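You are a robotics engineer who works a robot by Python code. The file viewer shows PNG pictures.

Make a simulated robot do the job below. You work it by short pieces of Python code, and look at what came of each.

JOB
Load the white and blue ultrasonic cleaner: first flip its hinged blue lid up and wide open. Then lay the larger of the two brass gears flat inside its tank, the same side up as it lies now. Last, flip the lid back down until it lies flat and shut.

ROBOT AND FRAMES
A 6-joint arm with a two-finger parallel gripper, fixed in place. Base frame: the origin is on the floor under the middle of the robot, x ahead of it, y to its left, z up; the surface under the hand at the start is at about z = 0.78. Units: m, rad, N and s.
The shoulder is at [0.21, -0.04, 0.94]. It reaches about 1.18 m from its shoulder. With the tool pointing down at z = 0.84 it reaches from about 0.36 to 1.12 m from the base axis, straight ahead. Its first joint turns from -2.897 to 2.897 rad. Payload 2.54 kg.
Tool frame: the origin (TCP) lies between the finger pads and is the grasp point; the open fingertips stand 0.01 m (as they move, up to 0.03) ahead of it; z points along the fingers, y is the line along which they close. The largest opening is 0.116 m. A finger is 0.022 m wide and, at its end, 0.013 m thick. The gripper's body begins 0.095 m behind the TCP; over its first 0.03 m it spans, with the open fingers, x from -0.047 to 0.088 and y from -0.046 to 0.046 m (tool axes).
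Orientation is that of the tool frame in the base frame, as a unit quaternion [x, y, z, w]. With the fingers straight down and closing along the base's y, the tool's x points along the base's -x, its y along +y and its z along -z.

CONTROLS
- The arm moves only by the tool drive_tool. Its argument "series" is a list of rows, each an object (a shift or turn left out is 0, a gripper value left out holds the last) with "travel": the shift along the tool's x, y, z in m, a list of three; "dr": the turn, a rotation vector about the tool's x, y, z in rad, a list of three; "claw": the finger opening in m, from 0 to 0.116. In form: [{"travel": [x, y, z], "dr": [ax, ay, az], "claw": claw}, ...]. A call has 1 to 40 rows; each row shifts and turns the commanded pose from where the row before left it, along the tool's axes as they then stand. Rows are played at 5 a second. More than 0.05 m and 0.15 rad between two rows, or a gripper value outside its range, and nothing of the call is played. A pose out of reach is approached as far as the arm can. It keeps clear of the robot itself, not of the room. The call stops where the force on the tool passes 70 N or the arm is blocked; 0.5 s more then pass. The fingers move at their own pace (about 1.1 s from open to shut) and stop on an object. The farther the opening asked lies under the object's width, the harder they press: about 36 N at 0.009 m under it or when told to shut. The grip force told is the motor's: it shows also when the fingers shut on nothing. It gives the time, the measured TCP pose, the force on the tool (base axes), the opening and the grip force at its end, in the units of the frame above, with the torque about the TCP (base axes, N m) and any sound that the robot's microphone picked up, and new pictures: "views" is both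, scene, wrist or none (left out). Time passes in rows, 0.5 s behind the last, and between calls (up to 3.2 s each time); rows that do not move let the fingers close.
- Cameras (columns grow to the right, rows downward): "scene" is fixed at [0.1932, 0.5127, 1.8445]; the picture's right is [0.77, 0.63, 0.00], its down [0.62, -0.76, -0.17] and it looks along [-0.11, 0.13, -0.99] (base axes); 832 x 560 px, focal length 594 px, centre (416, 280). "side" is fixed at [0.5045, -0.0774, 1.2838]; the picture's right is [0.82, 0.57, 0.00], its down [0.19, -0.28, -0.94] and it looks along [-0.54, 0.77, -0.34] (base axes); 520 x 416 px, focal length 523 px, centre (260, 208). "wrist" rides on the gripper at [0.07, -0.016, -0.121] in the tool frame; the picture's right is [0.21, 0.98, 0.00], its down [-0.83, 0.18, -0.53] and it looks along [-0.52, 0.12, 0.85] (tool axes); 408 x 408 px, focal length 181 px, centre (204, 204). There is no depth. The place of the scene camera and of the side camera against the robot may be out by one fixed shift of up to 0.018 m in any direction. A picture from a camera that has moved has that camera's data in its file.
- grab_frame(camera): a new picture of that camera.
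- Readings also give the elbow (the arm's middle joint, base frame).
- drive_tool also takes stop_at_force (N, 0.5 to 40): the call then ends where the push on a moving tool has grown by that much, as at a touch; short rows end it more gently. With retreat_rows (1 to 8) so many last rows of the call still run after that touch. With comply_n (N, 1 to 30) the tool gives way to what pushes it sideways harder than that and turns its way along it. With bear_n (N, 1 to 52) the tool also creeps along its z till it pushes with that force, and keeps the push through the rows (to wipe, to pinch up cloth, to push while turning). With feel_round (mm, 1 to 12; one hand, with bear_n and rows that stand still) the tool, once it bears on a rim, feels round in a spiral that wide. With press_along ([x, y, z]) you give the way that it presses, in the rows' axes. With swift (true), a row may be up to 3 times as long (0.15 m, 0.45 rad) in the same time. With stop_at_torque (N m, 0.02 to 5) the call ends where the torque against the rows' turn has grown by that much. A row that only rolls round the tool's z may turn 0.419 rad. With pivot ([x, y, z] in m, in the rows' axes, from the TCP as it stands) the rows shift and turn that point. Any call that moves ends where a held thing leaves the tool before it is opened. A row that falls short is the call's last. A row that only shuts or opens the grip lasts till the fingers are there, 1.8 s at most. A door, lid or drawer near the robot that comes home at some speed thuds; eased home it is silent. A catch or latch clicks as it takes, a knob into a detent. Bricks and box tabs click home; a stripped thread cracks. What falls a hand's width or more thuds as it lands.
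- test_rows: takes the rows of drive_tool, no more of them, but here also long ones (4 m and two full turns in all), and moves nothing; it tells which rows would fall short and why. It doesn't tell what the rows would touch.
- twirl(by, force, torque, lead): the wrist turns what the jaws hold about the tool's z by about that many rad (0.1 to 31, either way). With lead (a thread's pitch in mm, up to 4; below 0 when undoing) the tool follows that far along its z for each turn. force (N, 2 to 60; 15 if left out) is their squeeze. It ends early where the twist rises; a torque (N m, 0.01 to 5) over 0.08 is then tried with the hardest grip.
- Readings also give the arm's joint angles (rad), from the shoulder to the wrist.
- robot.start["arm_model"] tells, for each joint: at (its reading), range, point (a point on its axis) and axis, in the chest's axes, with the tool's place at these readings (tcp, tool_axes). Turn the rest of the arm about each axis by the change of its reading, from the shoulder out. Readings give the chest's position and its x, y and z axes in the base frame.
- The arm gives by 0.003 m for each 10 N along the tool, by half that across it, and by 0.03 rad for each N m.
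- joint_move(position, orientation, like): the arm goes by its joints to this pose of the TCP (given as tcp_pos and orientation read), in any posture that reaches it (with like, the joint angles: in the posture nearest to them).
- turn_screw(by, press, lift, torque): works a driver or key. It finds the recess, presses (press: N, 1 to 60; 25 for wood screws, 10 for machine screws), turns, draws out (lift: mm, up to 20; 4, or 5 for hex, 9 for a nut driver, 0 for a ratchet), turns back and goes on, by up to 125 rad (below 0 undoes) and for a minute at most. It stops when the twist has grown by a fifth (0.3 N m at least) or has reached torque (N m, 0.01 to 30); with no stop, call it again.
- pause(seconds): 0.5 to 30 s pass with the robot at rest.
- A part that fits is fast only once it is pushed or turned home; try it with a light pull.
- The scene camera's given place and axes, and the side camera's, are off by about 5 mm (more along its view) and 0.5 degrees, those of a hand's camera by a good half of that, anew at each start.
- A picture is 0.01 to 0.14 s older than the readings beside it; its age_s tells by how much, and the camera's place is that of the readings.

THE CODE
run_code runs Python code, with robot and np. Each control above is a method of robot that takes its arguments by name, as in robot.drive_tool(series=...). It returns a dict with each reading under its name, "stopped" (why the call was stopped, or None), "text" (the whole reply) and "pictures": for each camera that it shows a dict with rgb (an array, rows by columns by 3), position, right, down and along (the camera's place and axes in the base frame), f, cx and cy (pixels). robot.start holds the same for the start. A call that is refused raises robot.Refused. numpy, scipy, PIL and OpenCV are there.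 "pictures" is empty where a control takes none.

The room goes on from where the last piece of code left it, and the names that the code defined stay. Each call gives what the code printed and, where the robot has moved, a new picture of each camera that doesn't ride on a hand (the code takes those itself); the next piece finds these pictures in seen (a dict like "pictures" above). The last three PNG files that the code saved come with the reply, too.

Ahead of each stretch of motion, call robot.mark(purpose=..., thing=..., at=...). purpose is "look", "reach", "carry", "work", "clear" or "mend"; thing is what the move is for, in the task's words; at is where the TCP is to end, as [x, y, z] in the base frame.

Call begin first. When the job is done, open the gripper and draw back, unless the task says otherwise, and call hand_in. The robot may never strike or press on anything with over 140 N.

Request:
begin()

```text
The code runs in /workdir/runs/start0.
time: 0.0
tcp_pos: [-0.109, 0.4957, 1.1883]
orientation: [0.0, 1.0, -0.001, -0.001]
contact_force: [0.4, -0.3, -0.4]
ft_torque: [0.0, 0.03, 0.01]
gripper_width: 0.116
gripper_force: 0.0
joint angles: [-2.11, 0.305, 0.0, 1.393, 0.0, 1.571, 2.11]
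elbow: [0.1424, 0.0749, 1.3656]
chest position: [0.2107, 0.0023, 0.9391]
chest axes: [[1.0, 0.0, -0.0002], [0.0, 1.0, -0.0011], [0.0002, 0.0011, 1.0]]
at 0 s; pictures: scene, side
```

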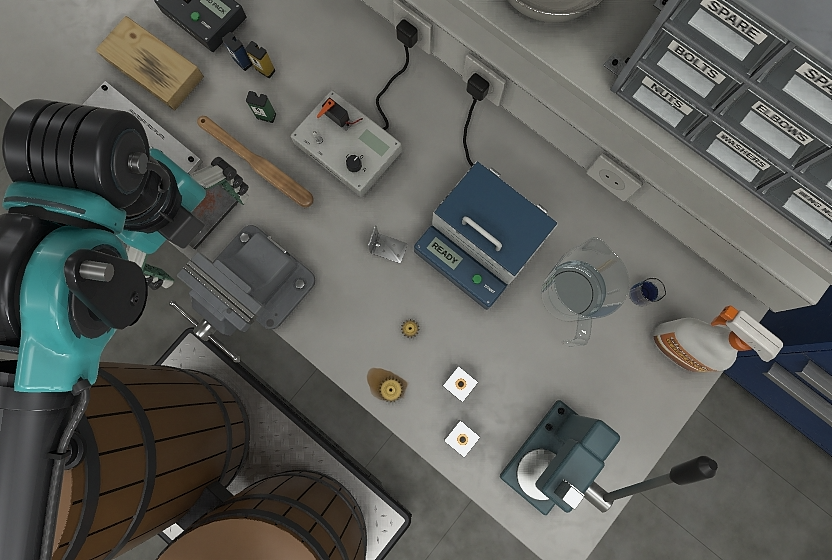

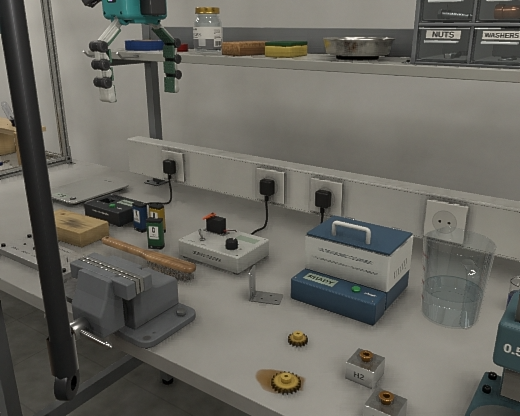

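```python
import numpy as np, json
from PIL import Image
st=robot.start
for k,v in st.items():
    if k!='pictures': print(k, v)
for k,p in st['pictures'].items():
    print(k,{a:b for a,b in p.items() if a!='rgb'})
def crop(rgb,box,s,name):
    im=Image.fromarray(np.asarray(rgb).astype('uint8')).crop(box)
    im=im.resize((int(im.width*s),int(im.height*s)),Image.LANCZOS); im.save(name)
crop(st['pictures']['scene']['rgb'],(350,140,590,420),4,'a.png')
crop(st['pictures']['side']['rgb'],(240,190,440,410),5,'b.png')
w=robot.grab_frame(camera='wrist')
print(w.keys())
```

```text
stopped None
text time: 0.0
tcp_pos: [-0.109, 0.4957, 1.1883]
orientation: [0.0, 1.0, -0.001, -0.001]
contact_force: [0.4, -0.3, -0.4]
ft_torque: [0.0, 0.03, 0.01]
gripper_width: 0.116
gripper_force: 0.0
joint angles: [-2.11, 0.305, 0.0, 1.393, 0.0, 1.571, 2.11]
elbow: [0.1424, 0.0749, 1.3656]
chest position: [0.2107, 0.0023, 0.9391]
chest axes: [[1.0, 0.0, -0.0002], [0.0, 1.0, -0.0011], [0.0002, 0.0011, 1.0]]
time 0.0
tcp_pos [-0.109, 0.4957, 1.1883]
orientation [0.0, 1.0, -0.001, -0.001]
contact_force [0.4, -0.3, -0.4]
ft_torque [0.0, 0.03, 0.01]
gripper_width 0.116
gripper_force 0.0
joint angles [-2.11, 0.305, 0.0, 1.393, 0.0, 1.571, 2.11]
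elbow [0.1424, 0.0749, 1.3656]
chest position [0.2107, 0.0023, 0.9391]
chest axes [[1.0, 0.0, -0.0002], [0.0, 1.0, -0.0011], [0.0002, 0.0011, 1.0]]
arm_model {'at': [-2.10975, 0.30491, 0.0, 1.3926, 0.00017, 1.57062, 2.10975], 'range': [[-2.86234, 2.86234], [-0.90757, 1.46608], [0.0, 0.0], [0.48869, 2.9147], [-2.86234, 2.86234], [-2.00713, 2.00713], [-3.00197, 3.00197]], 'point': [[-0.0002, -0.0409, -0.1593], [-0.0002, -0.0411, 0.0007], [-0.0208, -0.0068, 0.1281], [-0.0689, 0.0732, 0.4255], [-0.2683, 0.4065, 0.4958], [-0.3197, 0.4923, 0.4959], [-0.3196, 0.4924, 0.4309]], 'axis': [[0.0002, 0.0011, -1.0], [0.0, 0.0, 0.0], [0.0, 0.0, 0.0], [0.0, 0.0, 0.0], [-0.5133, 0.8582, 0.0009], [-0.8582, -0.5133, -0.0007], [0.0, 0.0013, -1.0]], 'slides': [False, False, False, False, False, False, False], 'tcp': [-0.3196, 0.4927, 0.2509], 'tool_axes': [[-1.0, 0.0, 0.0], [0.0, 1.0, 0.0013], [0.0, 0.0013, -1.0]]}
scene {'position': array([0.1932, 0.5127, 1.8445]), 'right': array([0.7738, 0.6335, 0.    ]), 'down': array([ 0.6247, -0.7631, -0.1659]), 'along': array([-0.1051,  0.1284, -0.9861]), 'f': 594.3, 'cx': 416.0, 'cy': 280.0, 'age_s': 0.089}
wrist {'position': array([-0.1787,  0.4801,  1.3097]), 'right': array([-2.154e-01,  9.765e-01,  9.000e-04]), 'down': array([0.8248, 0.1814, 0.5356]), 'along': array([ 0.5229,  0.116 , -0.8445]), 'f': 180.8, 'cx': 204.0, 'cy': 204.0, 'age_s': 0.085}
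side {'position': array([ 0.5045, -0.0774,  1.2838]), 'right': array([0.8214, 0.5704, 0.    ]), 'down': array([ 0.1942, -0.2797, -0.9402]), 'along': array([-0.5363,  0.7723, -0.3405]), 'f': 523.0, 'cx': 260.0, 'cy': 208.0, 'age_s': 0.086}
dict_keys(['stopped', 'text', 'taken', 'pictures'])
at 0 s; pictures: a.png, b.png
```

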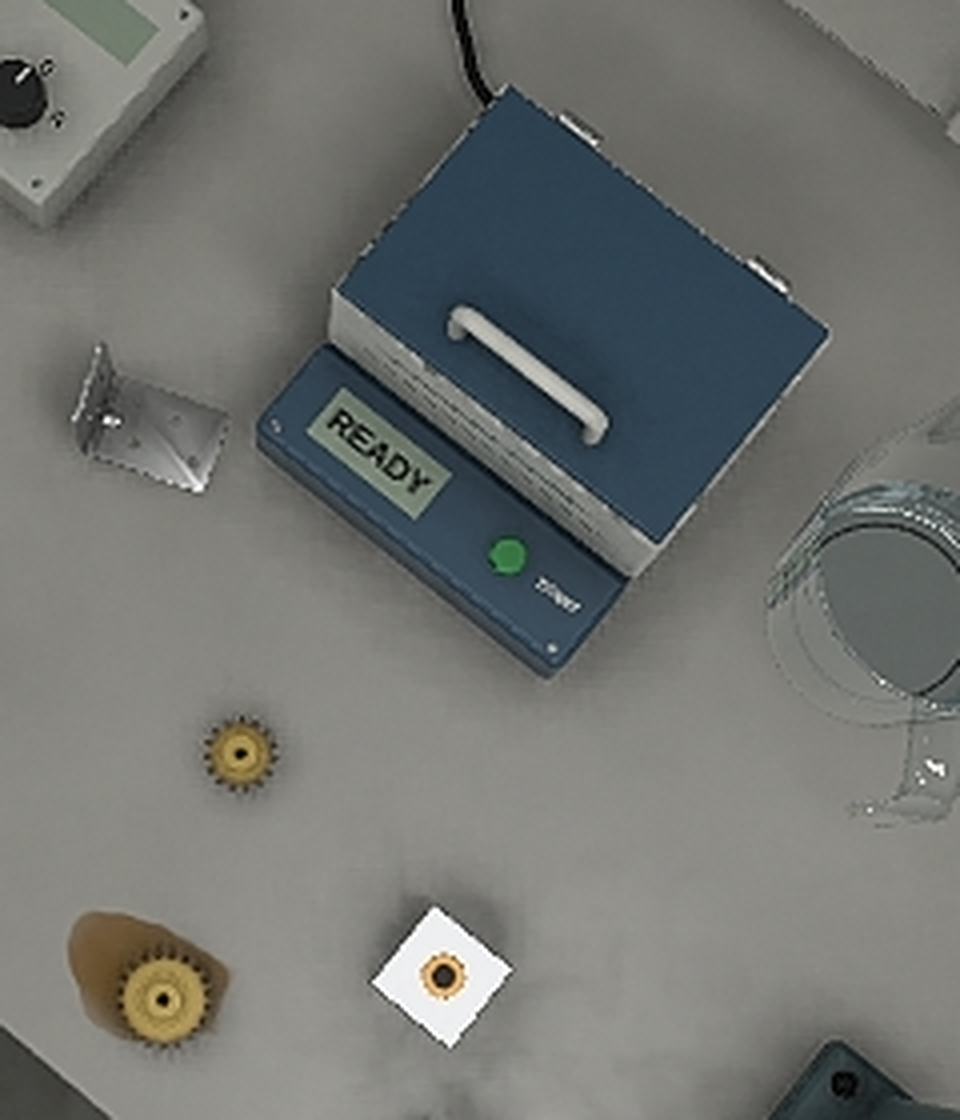

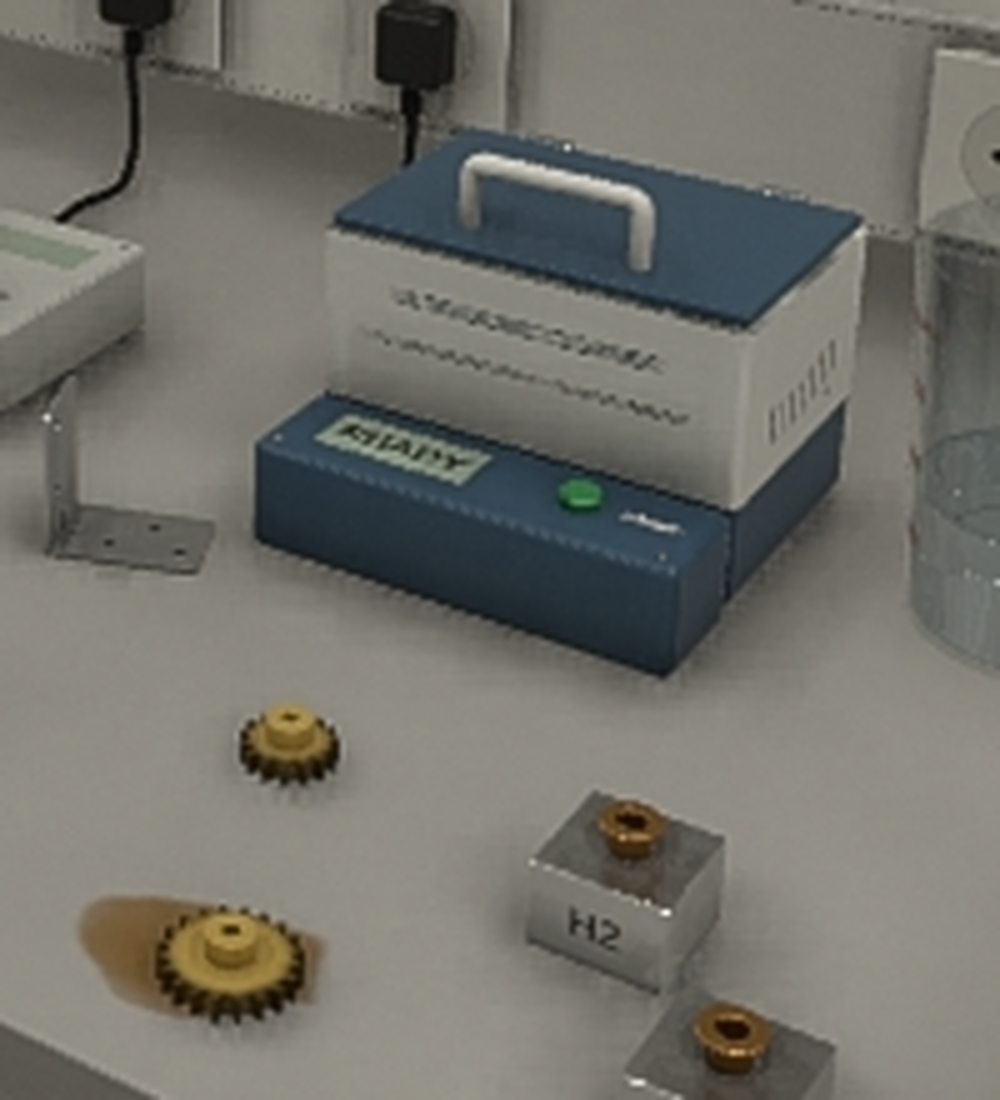

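```python
P=st['pictures']
def ray(c,u,v):
    d=np.array(c['along'])+np.array(c['right'])*(u-c['cx'])/c['f']+np.array(c['down'])*(v-c['cy'])/c['f']
    return np.array(c['position']),d/np.linalg.norm(d)
def tri(*obs):
    A=np.zeros((3,3));b=np.zeros(3);rs=[]
    for c,u,v in obs:
        o,d=ray(c,u,v);M=np.eye(3)-np.outer(d,d);A+=M;b+=M@o;rs.append((o,M))
    p=np.linalg.solve(A,b)
    return p,[round(float(np.linalg.norm(M@(p-o))),4) for o,M in rs]
def onz(c,u,v,z):
    o,d=ray(c,u,v);return o+d*(z-o[2])/d[2]
def proj(c,p):
    q=np.array(p)-np.array(c['position']);z=q@np.array(c['along'])
    return np.array([c['cx']+c['f']*(q@np.array(c['right']))/z,c['cy']+c['f']*(q@np.array(c['down']))/z])
np.set_printoptions(precision=4,suppress=True)
A=lambda x,y:(P['scene'],350+x/4,140+y/4)
B=lambda x,y:(P['side'],240+x/5,190+y/5)
pts={'lidFL':((337,290),(334,219)),'lidFR':((657,543),(748,322)),'lidBR':((830,333),(864,217)),'lidBL':((510,86),(460,129)),
'hingeL':((580,128),(567,147)),'hingeR':((768,274),(776,192)),
'hL top':((461,314),(476,162)),'hR top':((598,419),(644,198)),'hLfoot':((456,333),(469,225)),'hRfoot':((592,437),(641,267)),
'button':((508,555),(581,492)),'gearS':((240,753),(290,716)),'gearL':((163,999),(232,930)),'bush':((443,975),(632,821)),
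'baseFRbot':((549,680),(667,677)),'baseFLbot':((257,441),(256,538)),'baseFRtop':((553,668),(678,572)),'H2 FR':((450,1048),(669,912)),'H2 FL':((372,982),(531,861)),'H2 BR':((513,970),(725,838)),'H2BL':((435,905),(596,792))}
T={}
for k,(a,b) in pts.items():
    p,e=tri(A(*a),B(*b));T[k]=p;print(k,p,e)
Image.fromarray(w['pictures']['wrist']['rgb']).resize((816,816)).save('w.png')
```

```text
lidFL [0.0437 0.7442 0.891 ] [0.0007, 0.0007]
lidFR [0.2119 0.7439 0.8918] [0.001, 0.001]
lidBR [0.2133 0.8584 0.893 ] [0.001, 0.001]
lidBL [0.0423 0.8576 0.8927] [0.0017, 0.0017]
hingeL [0.0815 0.8649 0.891 ] [0.0042, 0.0042]
hingeR [0.1774 0.8615 0.8941] [0.0002, 0.0002]
hL top [0.0939 0.7612 0.9206] [0.0015, 0.0015]
hR top [0.1625 0.7614 0.9217] [0.001, 0.001]
hLfoot [0.0938 0.7601 0.895 ] [0.0007, 0.0007]
hRfoot [0.164  0.761  0.8948] [0.0006, 0.0006]
button [0.166  0.7152 0.8227] [0.0008, 0.0008]
gearS [0.1277 0.5763 0.7887] [0.0003, 0.0003]
gearL [0.17   0.4719 0.7874] [0.0004, 0.0004]
bush [0.2572 0.5567 0.8113] [0.0008, 0.0008]
baseFRbot [0.2141 0.6911 0.775 ] [0.0002, 0.0002]
baseFLbot [0.0421 0.6935 0.7737] [0.0008, 0.0008]
baseFRtop [0.2131 0.6901 0.8174] [0.0022, 0.0022]
H2 FR [0.2793 0.5347 0.802 ] [0.0006, 0.0006]
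H2 FL [0.2356 0.5352 0.801 ] [0.0003, 0.0003]
H2 BR [0.2794 0.5777 0.8019] [0.0002, 0.0002]
H2BL [0.2364 0.5783 0.8008] [0.0007, 0.0007]
at 0 s; pictures: w.png
```

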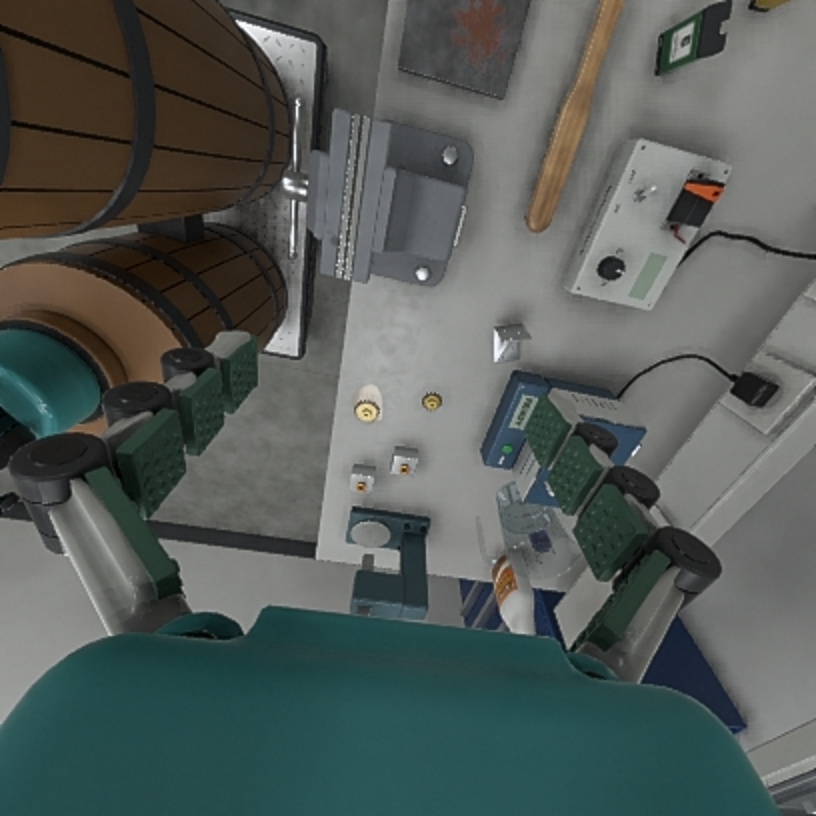

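```python
crop(P['scene']['rgb'],(400,0,832,330),2.6,'a.png')
crop(P['side']['rgb'],(60,0,520,300),2.6,'b.png')
crop(P['side']['rgb'],(70,0,220,120),7,'c.png')
```

```text
at 0 s; pictures: a.png, b.png, c.png
```

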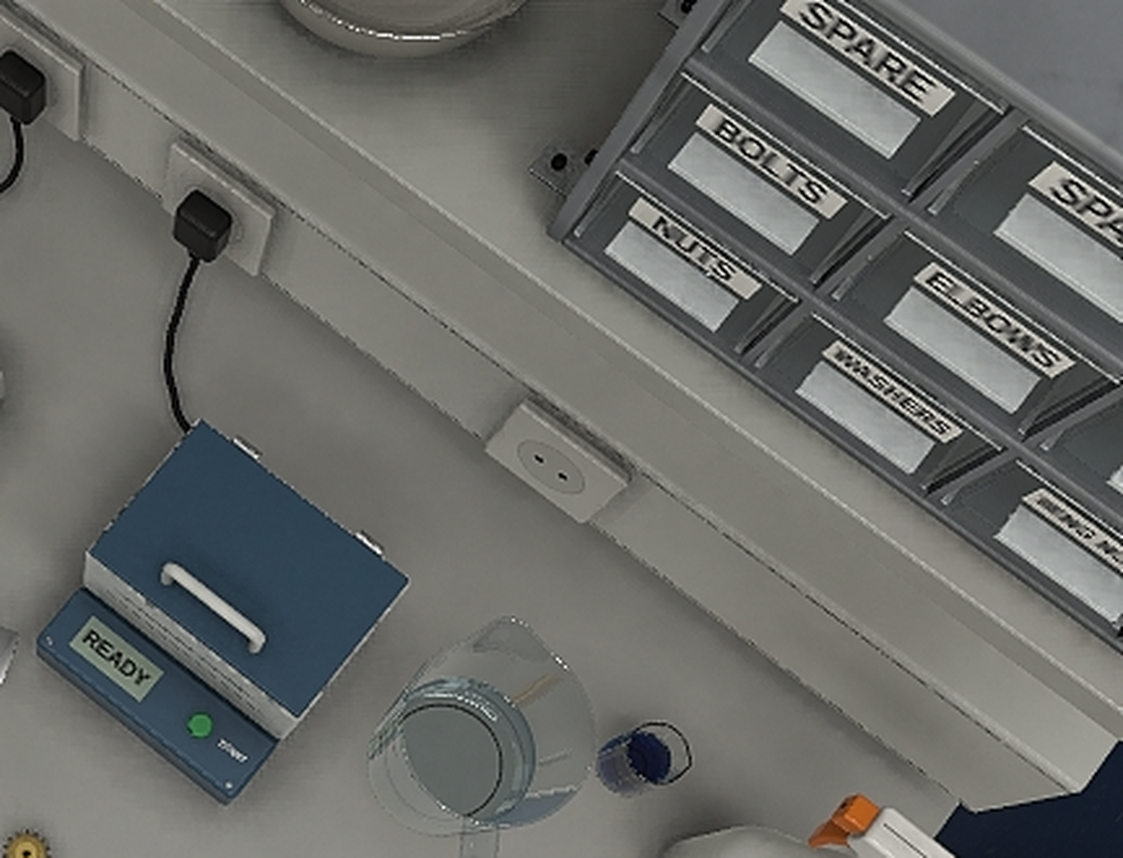

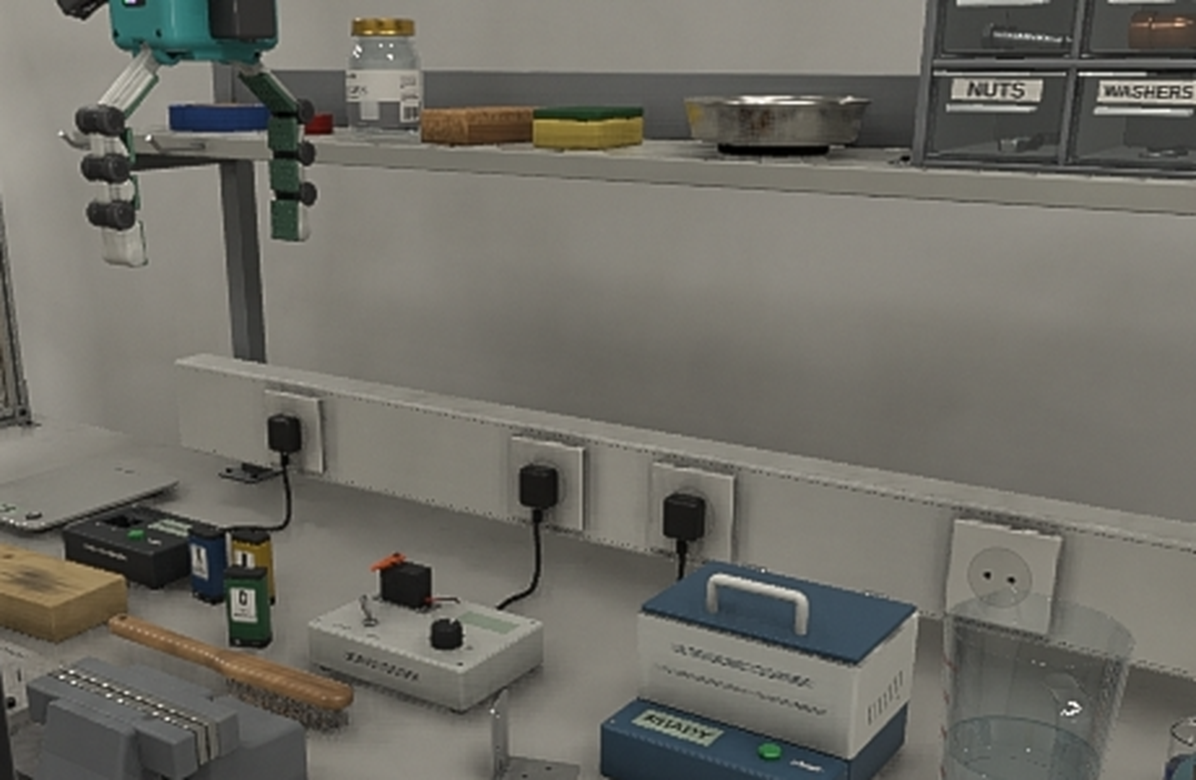

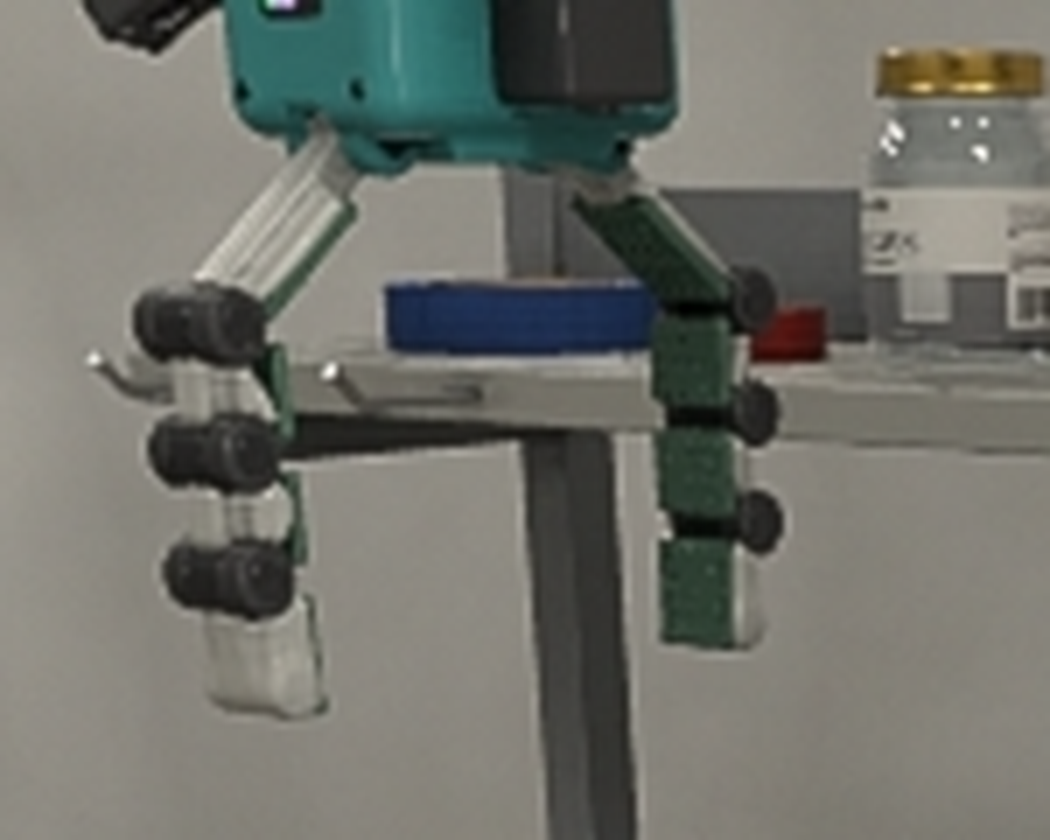

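```python
def line_yz(o1,o2):
    (a,da),(b,db)=ray(*o1),ray(*o2)
    t=np.linalg.solve(np.array([da[1:],-db[1:]]).T,(b-a)[1:]);return a+da*t[0],b+db*t[1]
A2=lambda x,y:(P['scene'],400+x/2.6,y/2.6)
B2=lambda x,y:(P['side'],60+x/2.6,y/2.6)
print('shelf top edge',line_yz(A2(560,290),B2(900,170)))
print('bins corner',tri(A2(553,236),B2(915,165)))
print('socket TL',tri(A2(523,402),B2(954,520)),'TR',tri(A2(629,478),B2(1058,535)))
print('plug',tri(A2(203,222),B2(683,515)))
print('jug rim',onz(*A2(368,750),0.92),onz(*A2(510,617),0.92))
C2=lambda x,y:(P['side'],70+x/7,y/7)
tcp=np.array(st['tcp_pos'])
for dy in(-0.058,-0.071,0.058,0.071):
    for dx in (-.011,.011):
        print(dy,dx,(proj(P['side'],tcp+[dx,dy,-0.01])-[70,0])*7)
W=w['pictures']['wrist']
crop(W['rgb'],(160,160,340,280),6,'a.png')
for k in ['gearS','gearL','bush','button','baseFLbot','lidBL']:
    print(k,(proj(W,T[k])-[160,160])*6)
```

```text
shelf top edge (array([0.1778, 0.8935, 1.2028]), array([0.158 , 0.8935, 1.2028]))
bins corner (array([0.1613, 0.9112, 1.2051]), [0.001, 0.001])
socket TL (array([0.1974, 0.9846, 0.9225]), [0.0001, 0.0001]) TR (array([0.2782, 0.9848, 0.9258]), [0.0008, 0.0008])
plug (array([-0.0427,  0.9709,  0.884 ]), [0.0, 0.0])
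jug rim [0.2561 0.7478 0.92  ] [0.2735 0.8688 0.92  ]
-0.058 -0.011 [286.2105 664.5999]
-0.058 0.011 [357.3496 672.9289]
-0.071 -0.011 [236.6114 671.6735]
-0.071 0.011 [307.9232 680.2262]
0.058 -0.011 [677.412 608.808]
0.058 0.011 [746.4747 615.4777]
0.071 -0.011 [716.2231 603.2728]
0.071 0.011 [785.0109 609.7882]
gearS [312.6481 248.2475]
gearL [118.3091 275.19  ]
bush [231.6961 439.6804]
button [535.5826 379.8822]
baseFLbot [557.4043 142.7498]
lidBL [944.0045 322.0202]
at 0 s; pictures: a.png
```

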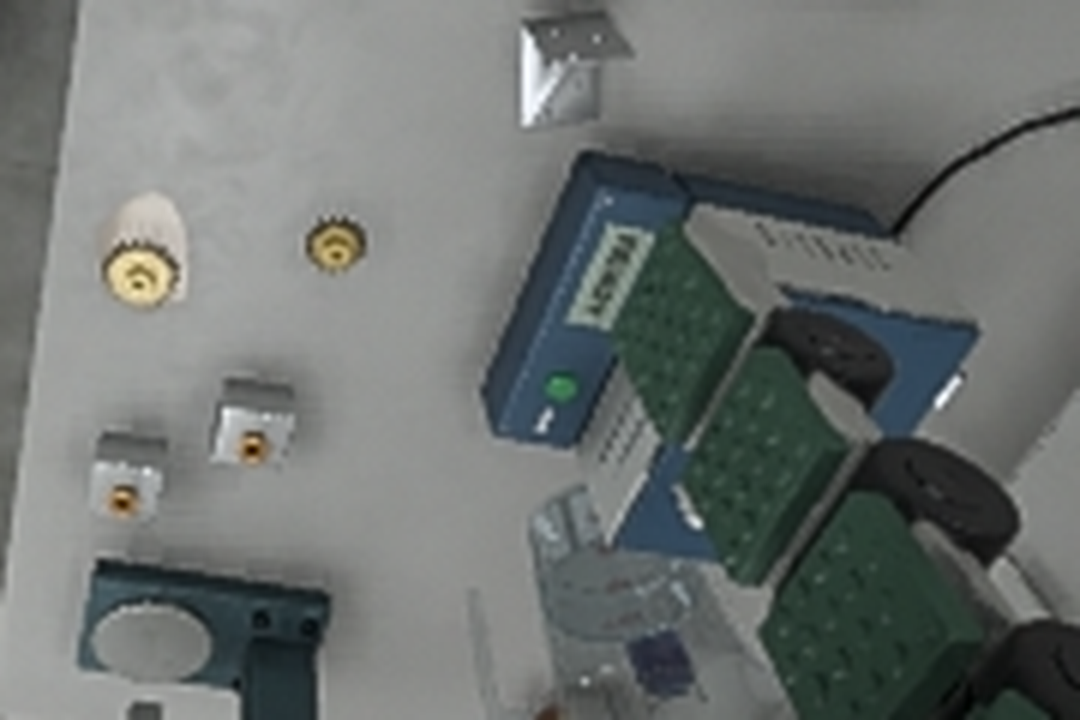

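```python
from scipy.spatial.transform import Rotation as Rot, Slerp
from scipy.optimize import least_squares
last=dict(st)
R0=np.array([[-1,0,0],[0,1,0],[0,0,-1]],float).T
def Ralpha(a): return Rot.from_euler('x',a,degrees=True).as_matrix()@R0
def cur(): return np.array(last['tcp_pos']),Rot.from_quat(last['orientation']).as_matrix()
def to_rows(poses,start=None):
    p,R=start if start is not None else cur();rows=[]
    for q in poses:
        row={'travel':[float(x) for x in R.T@(q[0]-p)],'dr':[float(x) for x in Rot.from_matrix(R.T@q[1]).as_rotvec()]}
        if len(q)>2 and q[2] is not None: row['claw']=float(q[2])
        rows.append(row);p,R=q[0],q[1]
    return rows
def ease(n,r=0.3):
    t=(np.arange(n)+.5)/n;v=np.minimum(1,np.minimum(t,1-t)/r);return np.cumsum(v)/v.sum()
def bez(cps,s):
    c=[np.array(x,float) for x in cps]
    while len(c)>1: c=[a*(1-s)+b*s for a,b in zip(c[:-1],c[1:])]
    return c[0]
def curve(cps,Ra,Rb,n,claw=None,rot_end=1.0):
    ss=np.linspace(0,1,400);pp=np.array([bez(cps,s) for s in ss]);L=np.r_[0,np.cumsum(np.linalg.norm(np.diff(pp,axis=0),axis=1))];L/=L[-1]
    sl=Slerp([0,1],Rot.from_matrix([Ra,Rb]))
    return [(bez(cps,np.interp(e,L,ss)),sl(min(1,e/rot_end)).as_matrix(),claw) for e in ease(n)]
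def go(poses,views='both',start=None,**kw):
    global last
    r=robot.drive_tool(series=to_rows(poses,start),views=views,**kw);last=r;print(r['text']);return r
# shift of the fixed cameras, from the wrist picture and the fingertips
obsW={'gearS':(337,255),'gearL':(141,284),'bush':(253,448),'button':(561,388),'baseFLbot':(582,150),'lidBL':(979,329)}
def res(s):
    r=[]
    for k,o in obsW.items(): r+=list((proj(W,T[k]+s)-(np.array(o)/6+160))/1.5)
    for dx,o in((-.011,(662,643)),(.011,(733,648))): r+=list((proj(P['side'],tcp+[dx,.058,-.01]-s)-(np.array(o)/7+[70,0]))/3)
    return r
s=least_squares(res,[0,0,0]).x;print('shift',s,np.round(res(s),2))
bar=(T['hL top']+T['hR top'])/2+s;print('bar',bar)
Ra=Ralpha(35);print(Ra)
pre=bar-(0.0175+0.058+0.005)*Ra[:,1]-0.055*Ra[:,2];print(pre)
p,R=cur()
path=curve([p,[0.06,0.52,1.17],pre-0.12*Ra[:,2],pre],R,Ra,15,rot_end=0.9)
rows=to_rows(path);print([round(np.linalg.norm(r['travel']),3) for r in rows])
print(robot.test_rows(series=rows)['text'])
```

```text
shift [-0.0033  0.0118  0.0072] [-0.2  -0.12 -0.29 -0.33 -0.13 -0.13 -0.09 -0.12  0.15 -0.28  0.01  0.09
 -0.4   0.17 -0.47  0.28]
bar [0.1249 0.7731 0.9284]
[[-1.      0.      0.    ]
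 [ 0.      0.8192  0.5736]
 [ 0.      0.5736 -0.8192]]
[0.1249 0.6756 0.9272]
[np.float64(0.005), np.float64(0.014), np.float64(0.023), np.float64(0.032), np.float64(0.041), np.float64(0.041), np.float64(0.041), np.float64(0.041), np.float64(0.041), np.float64(0.041), np.float64(0.041), np.float64(0.032), np.float64(0.023), np.float64(0.014), np.float64(0.005)]
every row is in reach
at 0 s; pictures: scene, side
```

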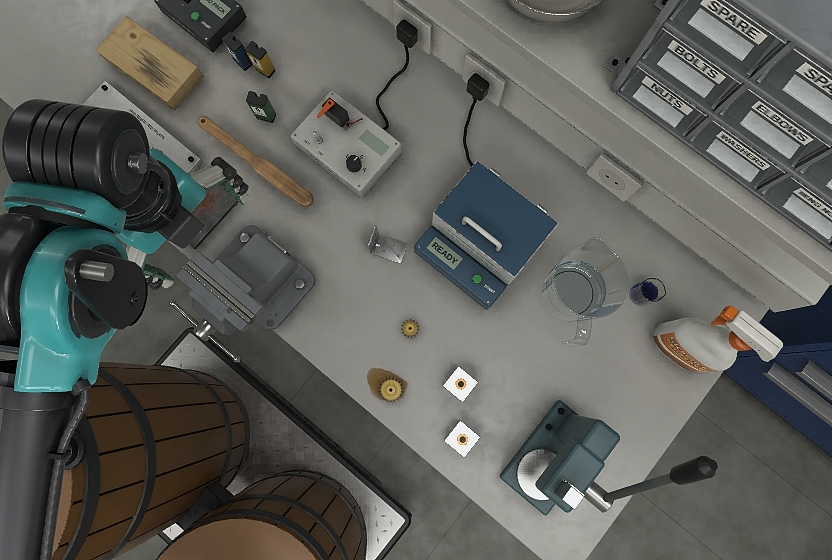

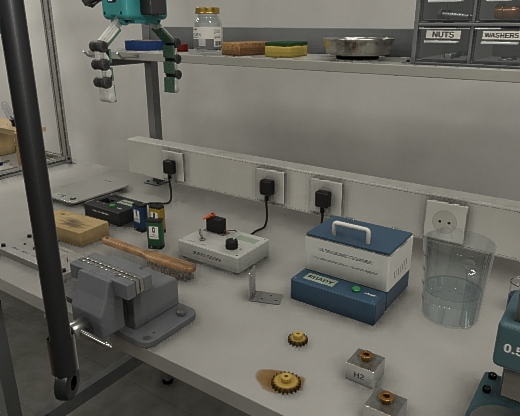

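```python
def avg(cam,n=6):
    ps=[robot.grab_frame(camera=cam)['pictures'][cam] for _ in range(n)]
    c=dict(ps[-1]);c['rgb']=np.mean([q['rgb'] for q in ps],axis=0);return c
S0=avg('scene');D0=avg('side')
robot.mark(purpose='reach',thing='handle of the blue lid',at=[float(x) for x in pre])
r=go(path)
W1=avg('wrist',4)
crop(W1['rgb'],(0,0,408,408),2.5,'a.png')
crop(r['pictures']['side']['rgb'],(240,130,440,350),5,'b.png')
```

```text
time: 4.2
tcp_pos: [0.1254, 0.6744, 0.9307]
orientation: [0.002, 0.954, 0.298, 0.001]
contact_force: [0.3, -0.3, 0.3]
ft_torque: [0.0, 0.0, 0.02]
gripper_width: 0.116
gripper_force: 0.0
joint angles: [-1.719, 0.358, 0.0, 2.175, -0.106, 0.972, 1.756]
elbow: [0.1858, 0.1129, 1.3563]
joints allow a turn about the tool's z of: [1.222, -4.712]
chest position: [0.2108, 0.0025, 0.939]
chest axes: [[1.0, 0.0, -0.0004], [0.0, 1.0, -0.0014], [0.0004, 0.0014, 1.0]]
Traceback (most recent call last):
  File "code6", line 10, in <module>
    crop(r['pictures']['side']['rgb'],(240,130,440,350),5,'b.png')
         ~~~~~~~~~~~~~^^^^^^^^
KeyError: 'side'
at 4 s; pictures: scene, side, a.png
```

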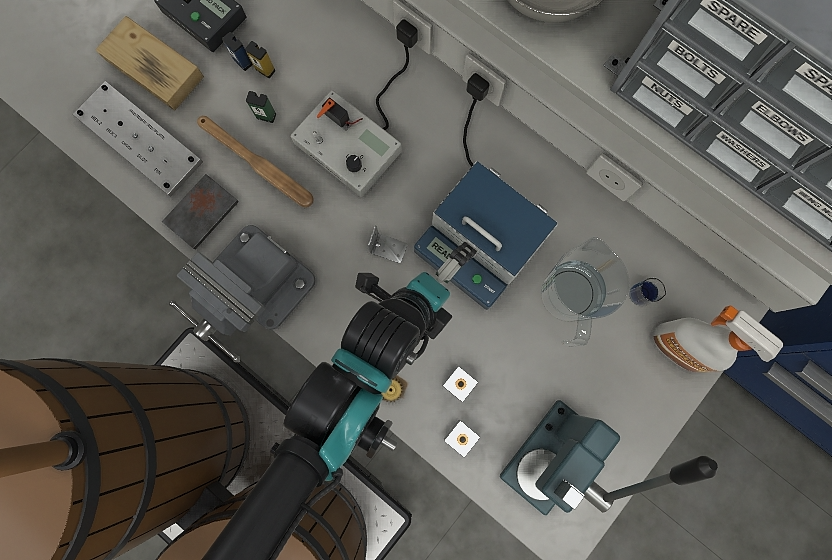

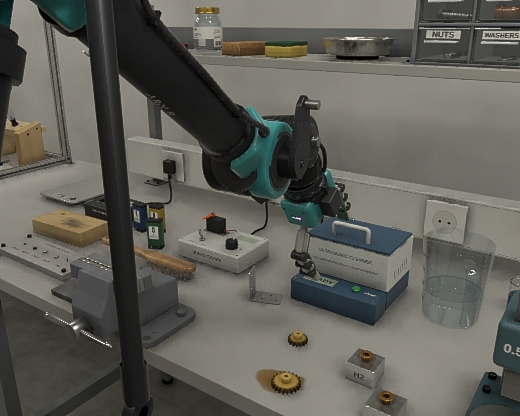

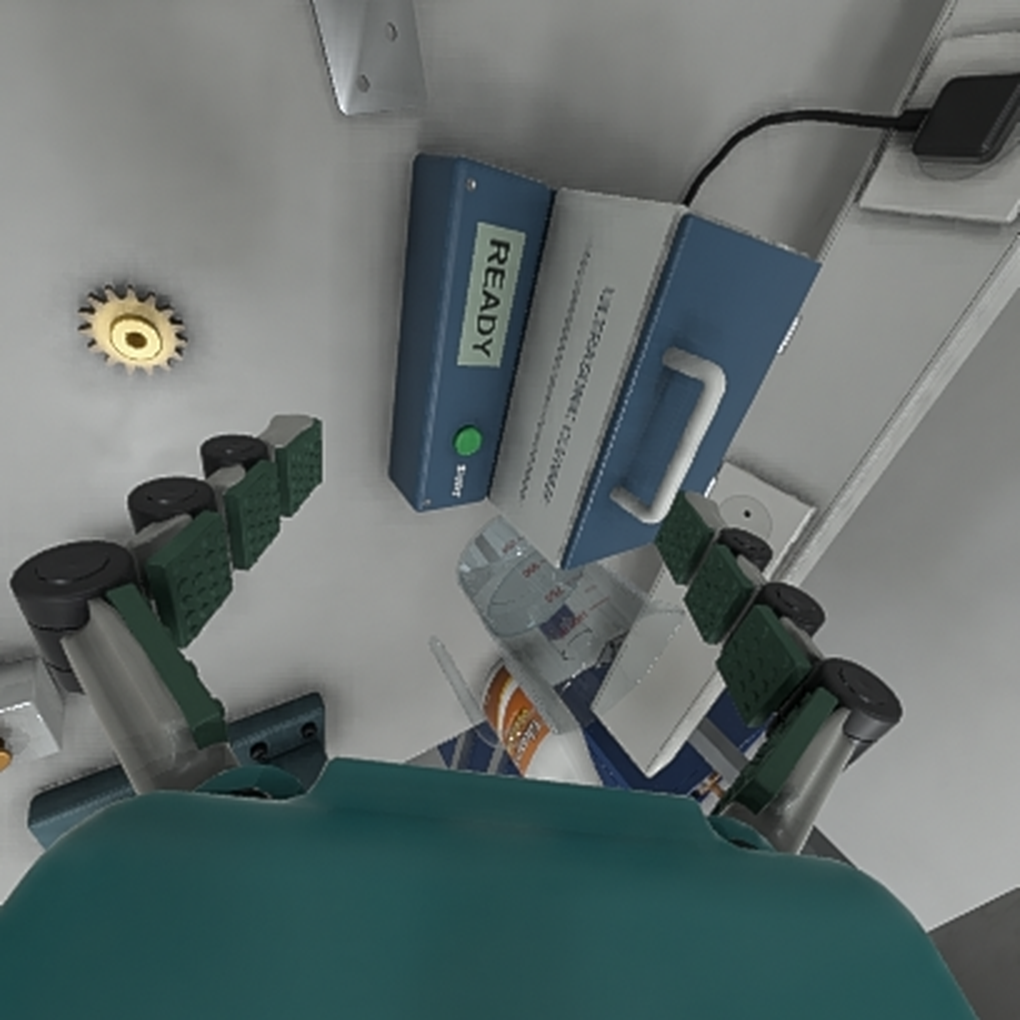

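```python
print(r['pictures']['wrist']['position'],W1['position'],W1['along'],r['pictures']['wrist']['along'])
print(robot.grab_frame(camera='wrist')['text'])
crop(W1['rgb'],(210,70,340,250),6,'a.png')
S1=avg('scene');D1=avg('side')
crop(S1['rgb'],(410,150,570,320),6,'b.png')
crop(D1['rgb'],(275,180,425,330),7,'c.png')
```

```text
[0.0545 0.5935 1.0212] [0.0545 0.5935 1.0212] [ 0.5236  0.5746 -0.6289] [ 0.5236  0.5746 -0.6289]
taken
at 4 s; pictures: a.png, b.png, c.png
```

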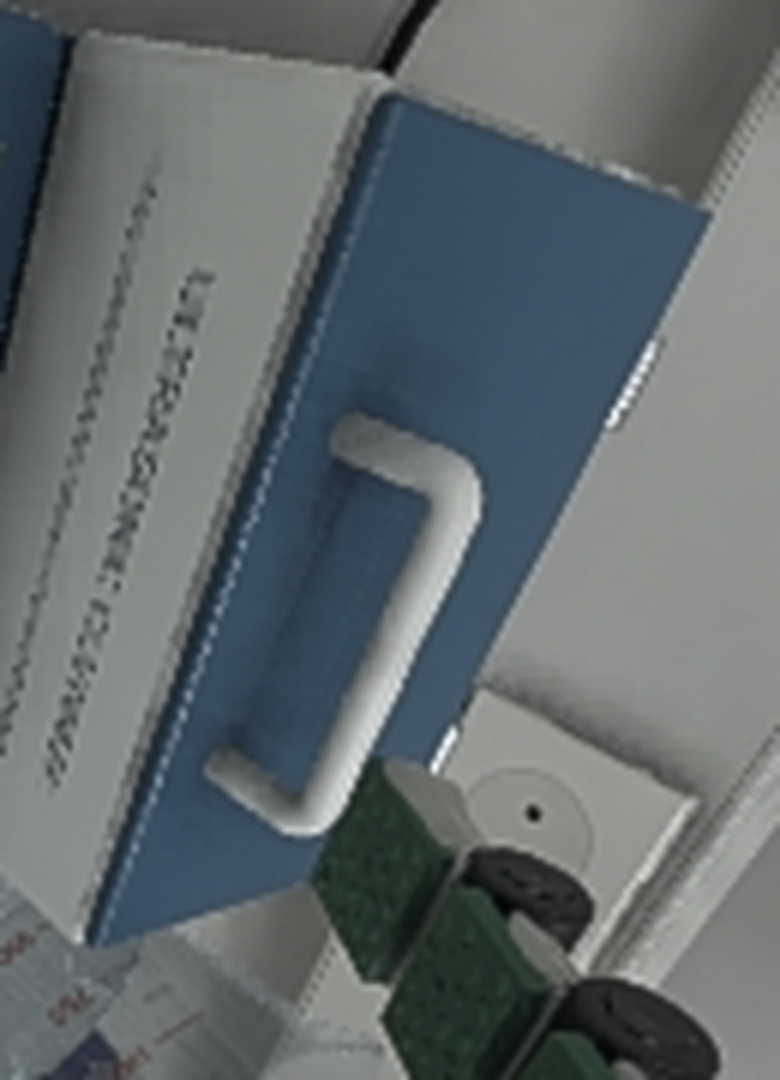

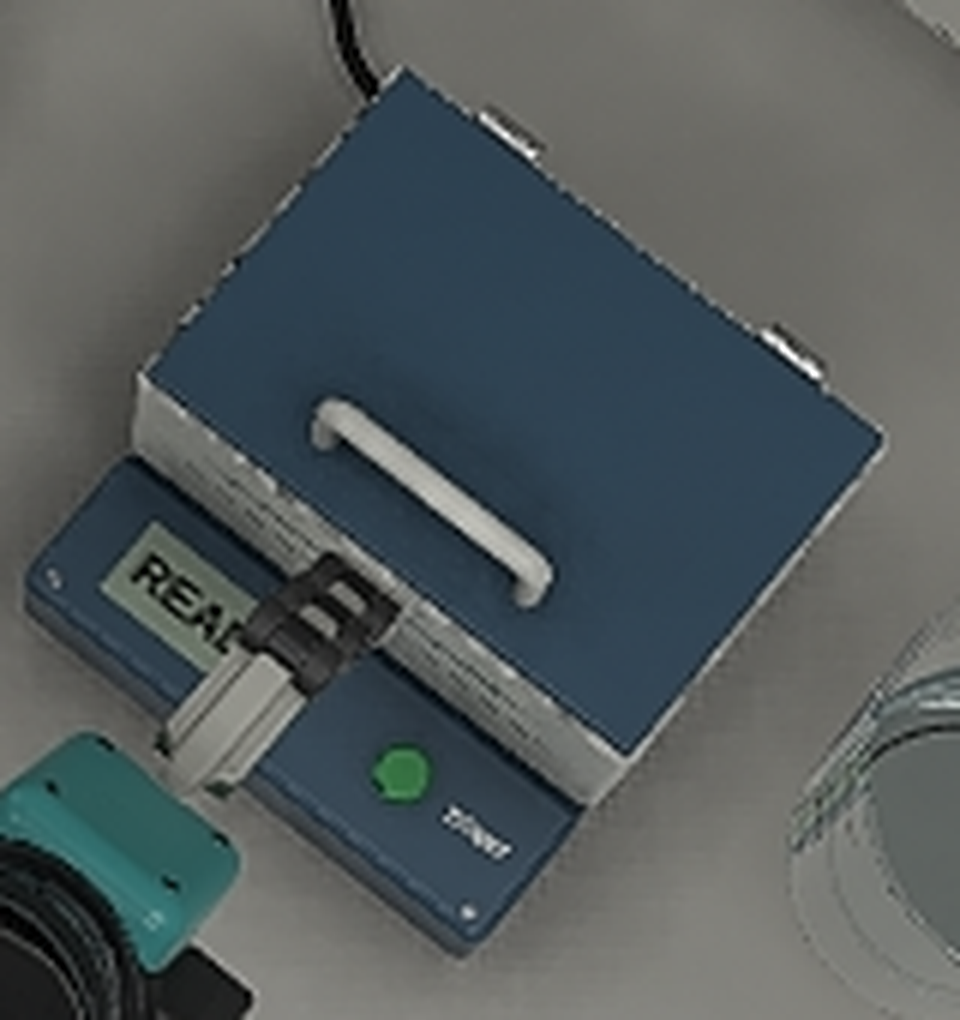

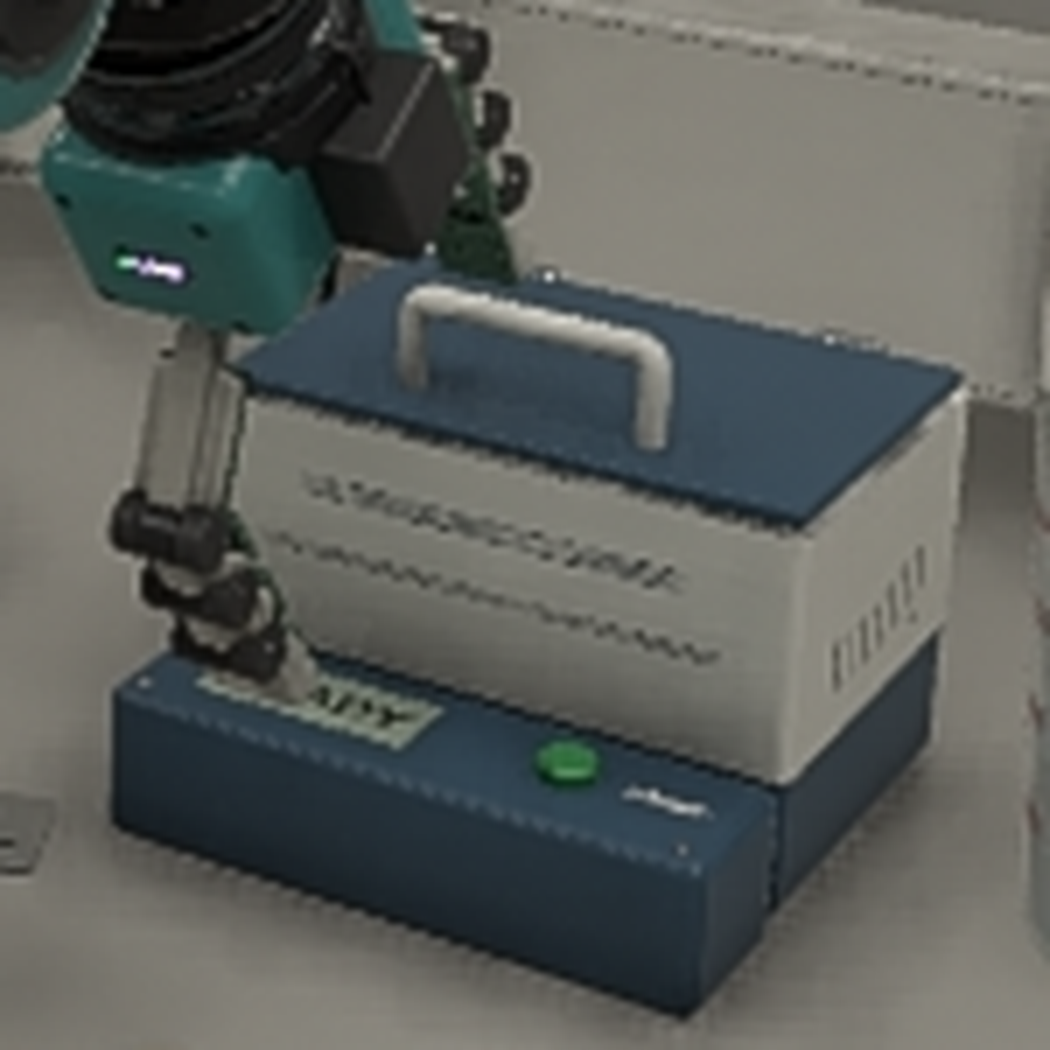

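```python
def cw(x,y): return (210+x/6,70+y/6)
def cf(x,y): return (x/2.5,y/2.5)
def cs(x,y): return (410+x/6,150+y/6)
def cd(x,y): return (275+x/7,180+y/7)
def c0(x,y): return (160+x/6,160+y/6)
cams={'S':(S1,'S'),'D':(D1,'D'),'W0':(W,'W'),'W1':(W1,'W')}
toolp={'W0':(np.array(st['tcp_pos']),Rot.from_quat(st['orientation']).as_matrix()),'W1':cur()}
OBS={
'lidFL':{'W1':cw(397,95),'S':cs(145,378),'D':cd(238,370)},
'lidBL':{'W1':cw(712,213),'S':cs(405,67),'D':B(460,129)[1:],'W0':c0(979,329)},
'lidFR':{'W1':cw(100,945),'S':cs(626,755),'D':cd(800,520)},
'lidBR':{'S':cs(884,438),'D':cd(962,376)},
'hLfoot':{'W1':cw(348,436),'S':cs(325,438),'D':cd(413,383)},
'hRfoot':{'W1':cw(218,763),'S':cs(528,595),'D':cd(651,443)},
'hLtop':{'W1':cw(452,480),'S':cs(332,412),'D':cd(418,301)},
'hRtop':{'W1':cw(303,816),'S':cs(538,573),'D':cd(651,353)},
'button':{'W1':cf(468,440),'S':cs(403,773),'D':cd(569,758),'W0':c0(561,388)},
'screwL':{'W1':cf(471,184),'S':cs(54,578),'D':cd(145,682),'W0':c0(607,202)},
'screwR':{'W1':cf(425,502),'S':cs(469,912),'D':cd(683,849)},
'gearS':{'W1':cf(135,340),'S':A(240,753)[1:],'D':B(290,716)[1:],'W0':c0(337,255)},
'gearL':{'S':A(163,999)[1:],'D':B(232,930)[1:],'W0':c0(141,284)},
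'bush':{'S':A(443,975)[1:],'D':B(632,821)[1:],'W0':c0(253,448)},
'sockTL':{'W1':cf(813,510),'S':A2(523,402)[1:],'D':B2(954,520)[1:]},
}
# points on the tool: (view, tool pose key, point in tool, pixel)
TOBS=[('W1','W1',(.011,.058,.01),cw(378,760)),('W1','W1',(-.011,.058,.01),cw(310,878)),
('W1','W1',(.011,-.058,.01),cf(320,420)),('W1','W1',(-.011,-.058,.01),cf(322,478)),
('D','W0',(.011,.058,.01),(70+662/7,643/7)),('D','W0',(-.011,.058,.01),(70+733/7,648/7))]
def fix(c,kind,x,key=None):
    i={'S':0,'D':6,'W':12}[kind];t,rv=x[i:i+3],x[i+3:i+6]
    if kind=='W':
        Rc=np.array([c['right'],c['down'],c['along']]).T;t=Rc@t;rv=Rc@rv
    else: t=t+x[18:21]
    Q=Rot.from_rotvec(rv).as_matrix();d=dict(c);d['position']=np.array(c['position'])+t
    for k in('right','down','along'): d[k]=Q@np.array(c[k])
    return d
def bundle():
    names=list(OBS)
    def f(x):
        cc={k:fix(c,kind,x) for k,(c,kind) in cams.items()};r=[]
        for j,n in enumerate(names):
            for k,o in OBS[n].items(): r+=list((proj(cc[k],x[23+3*j:26+3*j])-o)/0.5)
        for k,tk,pt,o in TOBS:
            pt=np.array(pt,float);pt[2]+=x[21];pt[0]*=1+x[22]
            r+=list((proj(cc[k],toolp[tk][0]+toolp[tk][1]@pt)-o)/1.0)
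        for i,(a,b) in((0,(.004,.006)),(6,(.004,.006)),(12,(.002,.004))): r+=list(x[i:i+3]/a)+list(x[i+3:i+6]/b)
        r+=list(x[18:21]/.01)+[x[21]/.002,x[22]/.1];return np.array(r)
    x0=np.r_[np.zeros(23),np.concatenate([tri(*[(cams[k][0],)+tuple(o) for k,o in OBS[n].items()])[0] for n in names])]
    so=least_squares(f,x0,loss='soft_l1');x=so.x
    return x,{n:x[23+3*j:26+3*j] for j,n in enumerate(names)},so.fun
X,PT,rr=bundle();print(X[:23]);print(np.round(rr,1))
for k,v in PT.items(): print(k,v)
Sx=fix(S1,'S',X);Dx=fix(D1,'D',X);W1x=fix(W1,'W',X)
for z in(.892,.896,.9): print('hinge',onz(Sx,*cs(510,133),z),onz(Sx,*cs(793,352),z))
print('hinge',tri((Sx,)+cs(793,352),(Dx,)+cd(835,345)),tri((Sx,)+cs(510,133),(W1x,)+cw(625,380)))
print('shelf',line_yz((Sx,)+A2(560,290)[1:],(Dx,)+B2(900,170)[1:]),line_yz((Sx,)+A2(553,300)[1:],(Dx,)+B2(900,196)[1:]))
print('table',tri((Sx,)+cs(460,960),(Dx,)+cd(685,1020)),tri((W1x,)+cf(417,155),(Dx,)+cd(114,825)))
```

```text
[-0.0003  0.0009  0.0002 -0.001  -0.0007  0.0021 -0.0006  0.0004  0.0003
  0.0013  0.0001  0.0013  0.002   0.0002  0.0006  0.0061  0.0001  0.0006
 -0.0068  0.0143  0.0034  0.0004 -0.0458]
[-0.2  0.3  0.2 -0.4 -4.4 -0.1 -0.2 -0.4 -0.7  0.2  3.6 -0.2  0.6  0.6
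 -2.4 -0.1  0.4 -0.5 -0.1 -1.1  0.4  0.1 -0.5  0.  -0.3  0.1  0.2 -0.3
 -0.4 -0.2 -0.1  0.  -0.1 -0.1  0.1 -0.1  0.6 -0.   0.5  0.6 -0.5  1.1
  0.3  0.5 -0.8 -0.5  0.4  1.4  0.4  0.7 -0.1 -0.  -0.5  0.5  0.1 -0.5
  0.  -0.1 -0.1 -0.   0.6 -0.1 -0.4 -0.3  0.6  0.1  0.   0.4 -0.4  0.3
 -0.  -0.5  0.   0.2  0.9 -0.2 -0.4  0.1 -0.2 -0.   0.4 -0.1 -0.5 -0.7
  0.2  0.1 -0.1 -0.   0.1 -0.1  0.1 -0.4 -0.1  0.2  0.5 -0.2 -1.1 -0.3
  0.6  0.1  0.7 -0.2 -0.1  0.6  0.1 -0.5 -0.5 -0.2 -0.1  0.2  0.1 -0.2
 -0.1  0.3 -0.1  0.1  0.1  0.2  0.   0.2  1.   0.1  0.3  1.5  0.   0.2
 -0.7  1.4  0.3  0.2 -0.5]
lidFL [0.0373 0.7563 0.8992]
lidBL [0.0364 0.8711 0.8988]
lidFR [0.2041 0.7575 0.8985]
lidBR [0.205  0.872  0.8977]
hLfoot [0.0864 0.7738 0.9012]
hRfoot [0.1563 0.7744 0.9006]
hLtop [0.0864 0.7743 0.9237]
hRtop [0.1548 0.7745 0.9242]
button [0.1587 0.7286 0.8281]
screwL [0.0433 0.7097 0.8245]
screwR [0.199  0.7094 0.8239]
gearS [0.1213 0.5899 0.7948]
gearL [0.1633 0.4859 0.7931]
bush [0.2501 0.5706 0.8169]
sockTL [0.1898 0.997  0.9287]
hinge [0.0705 0.8777 0.892 ] [0.1704 0.8776 0.892 ]
hinge [0.071  0.8763 0.896 ] [0.1705 0.8762 0.896 ]
hinge [0.0715 0.8748 0.9   ] [0.1705 0.8747 0.9   ]
hinge (array([0.1692, 0.8749, 0.8977]), [0.0014, 0.0014]) (array([0.071 , 0.876 , 0.8966]), [0.0001, 0.0001])
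shelf (array([0.1704, 0.907 , 1.2078]), array([0.1497, 0.907 , 1.2078])) (array([0.1703, 0.9119, 1.1895]), array([0.1497, 0.9119, 1.1895]))
table (array([0.206 , 0.7042, 0.7802]), [0.0003, 0.0003]) (array([0.0362, 0.7057, 0.7799]), [0.0001, 0.0001])
at 4 s; pictures: none, as the robot has not moved
```

```python
from PIL import ImageDraw
def over(c,box,s,polys,name):
    im=Image.fromarray(np.asarray(c['rgb']).astype('uint8')).crop(box);im=im.resize((int(im.width*s),int(im.height*s)),Image.BICUBIC);d=ImageDraw.Draw(im)
    for pl,col in polys:
        q=[tuple((proj(c,p)-box[:2])*s) for p in pl]
        if len(q)==1: d.ellipse([q[0][0]-2,q[0][1]-2,q[0][0]+2,q[0][1]+2],fill=col)
        else: d.line(q,fill=col,width=1)
    im.save(name)
th=np.linspace(0,2*np.pi,25)
by,bz,br=0.7744,0.9255,0.0042
polys=[([[x,by+br*np.cos(t),bz+br*np.sin(t)] for t in th],'red') for x in(.098,.12,.145)]
polys+=[([[.0367,.7568,z],[.2045,.7572,z],[.2045,.8718,z],[.0367,.8712,z],[.0367,.7568,z]],'yellow') for z in(.8985,.8945)]
p,R=cur();tp=lambda *a:p+R@np.array(a)
for sg in(1,-1):
    polys+=[([tp(.0105,sg*.058,.0104),tp(.0105,sg*.071,.0104),tp(.0105,sg*.071,-.015),tp(.0105,sg*.058,-.015),tp(.0105,sg*.058,.0104),tp(-.0105,sg*.058,.0104)],'cyan')]
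    for zz in(-.018,-.044): polys+=[([tp(.014,sg*(.071+.0075*np.cos(t)),zz+.0075*np.sin(t)) for t in th],'magenta')]
over(W1x,(230,120,330,260),8,polys,'a.png');over(Dx,(300,200,400,290),10,polys,'b.png');over(W1x,(40,150,150,240),9,polys,'c.png')
```

```text
at 4 s; pictures: a.png, b.png, c.png
```

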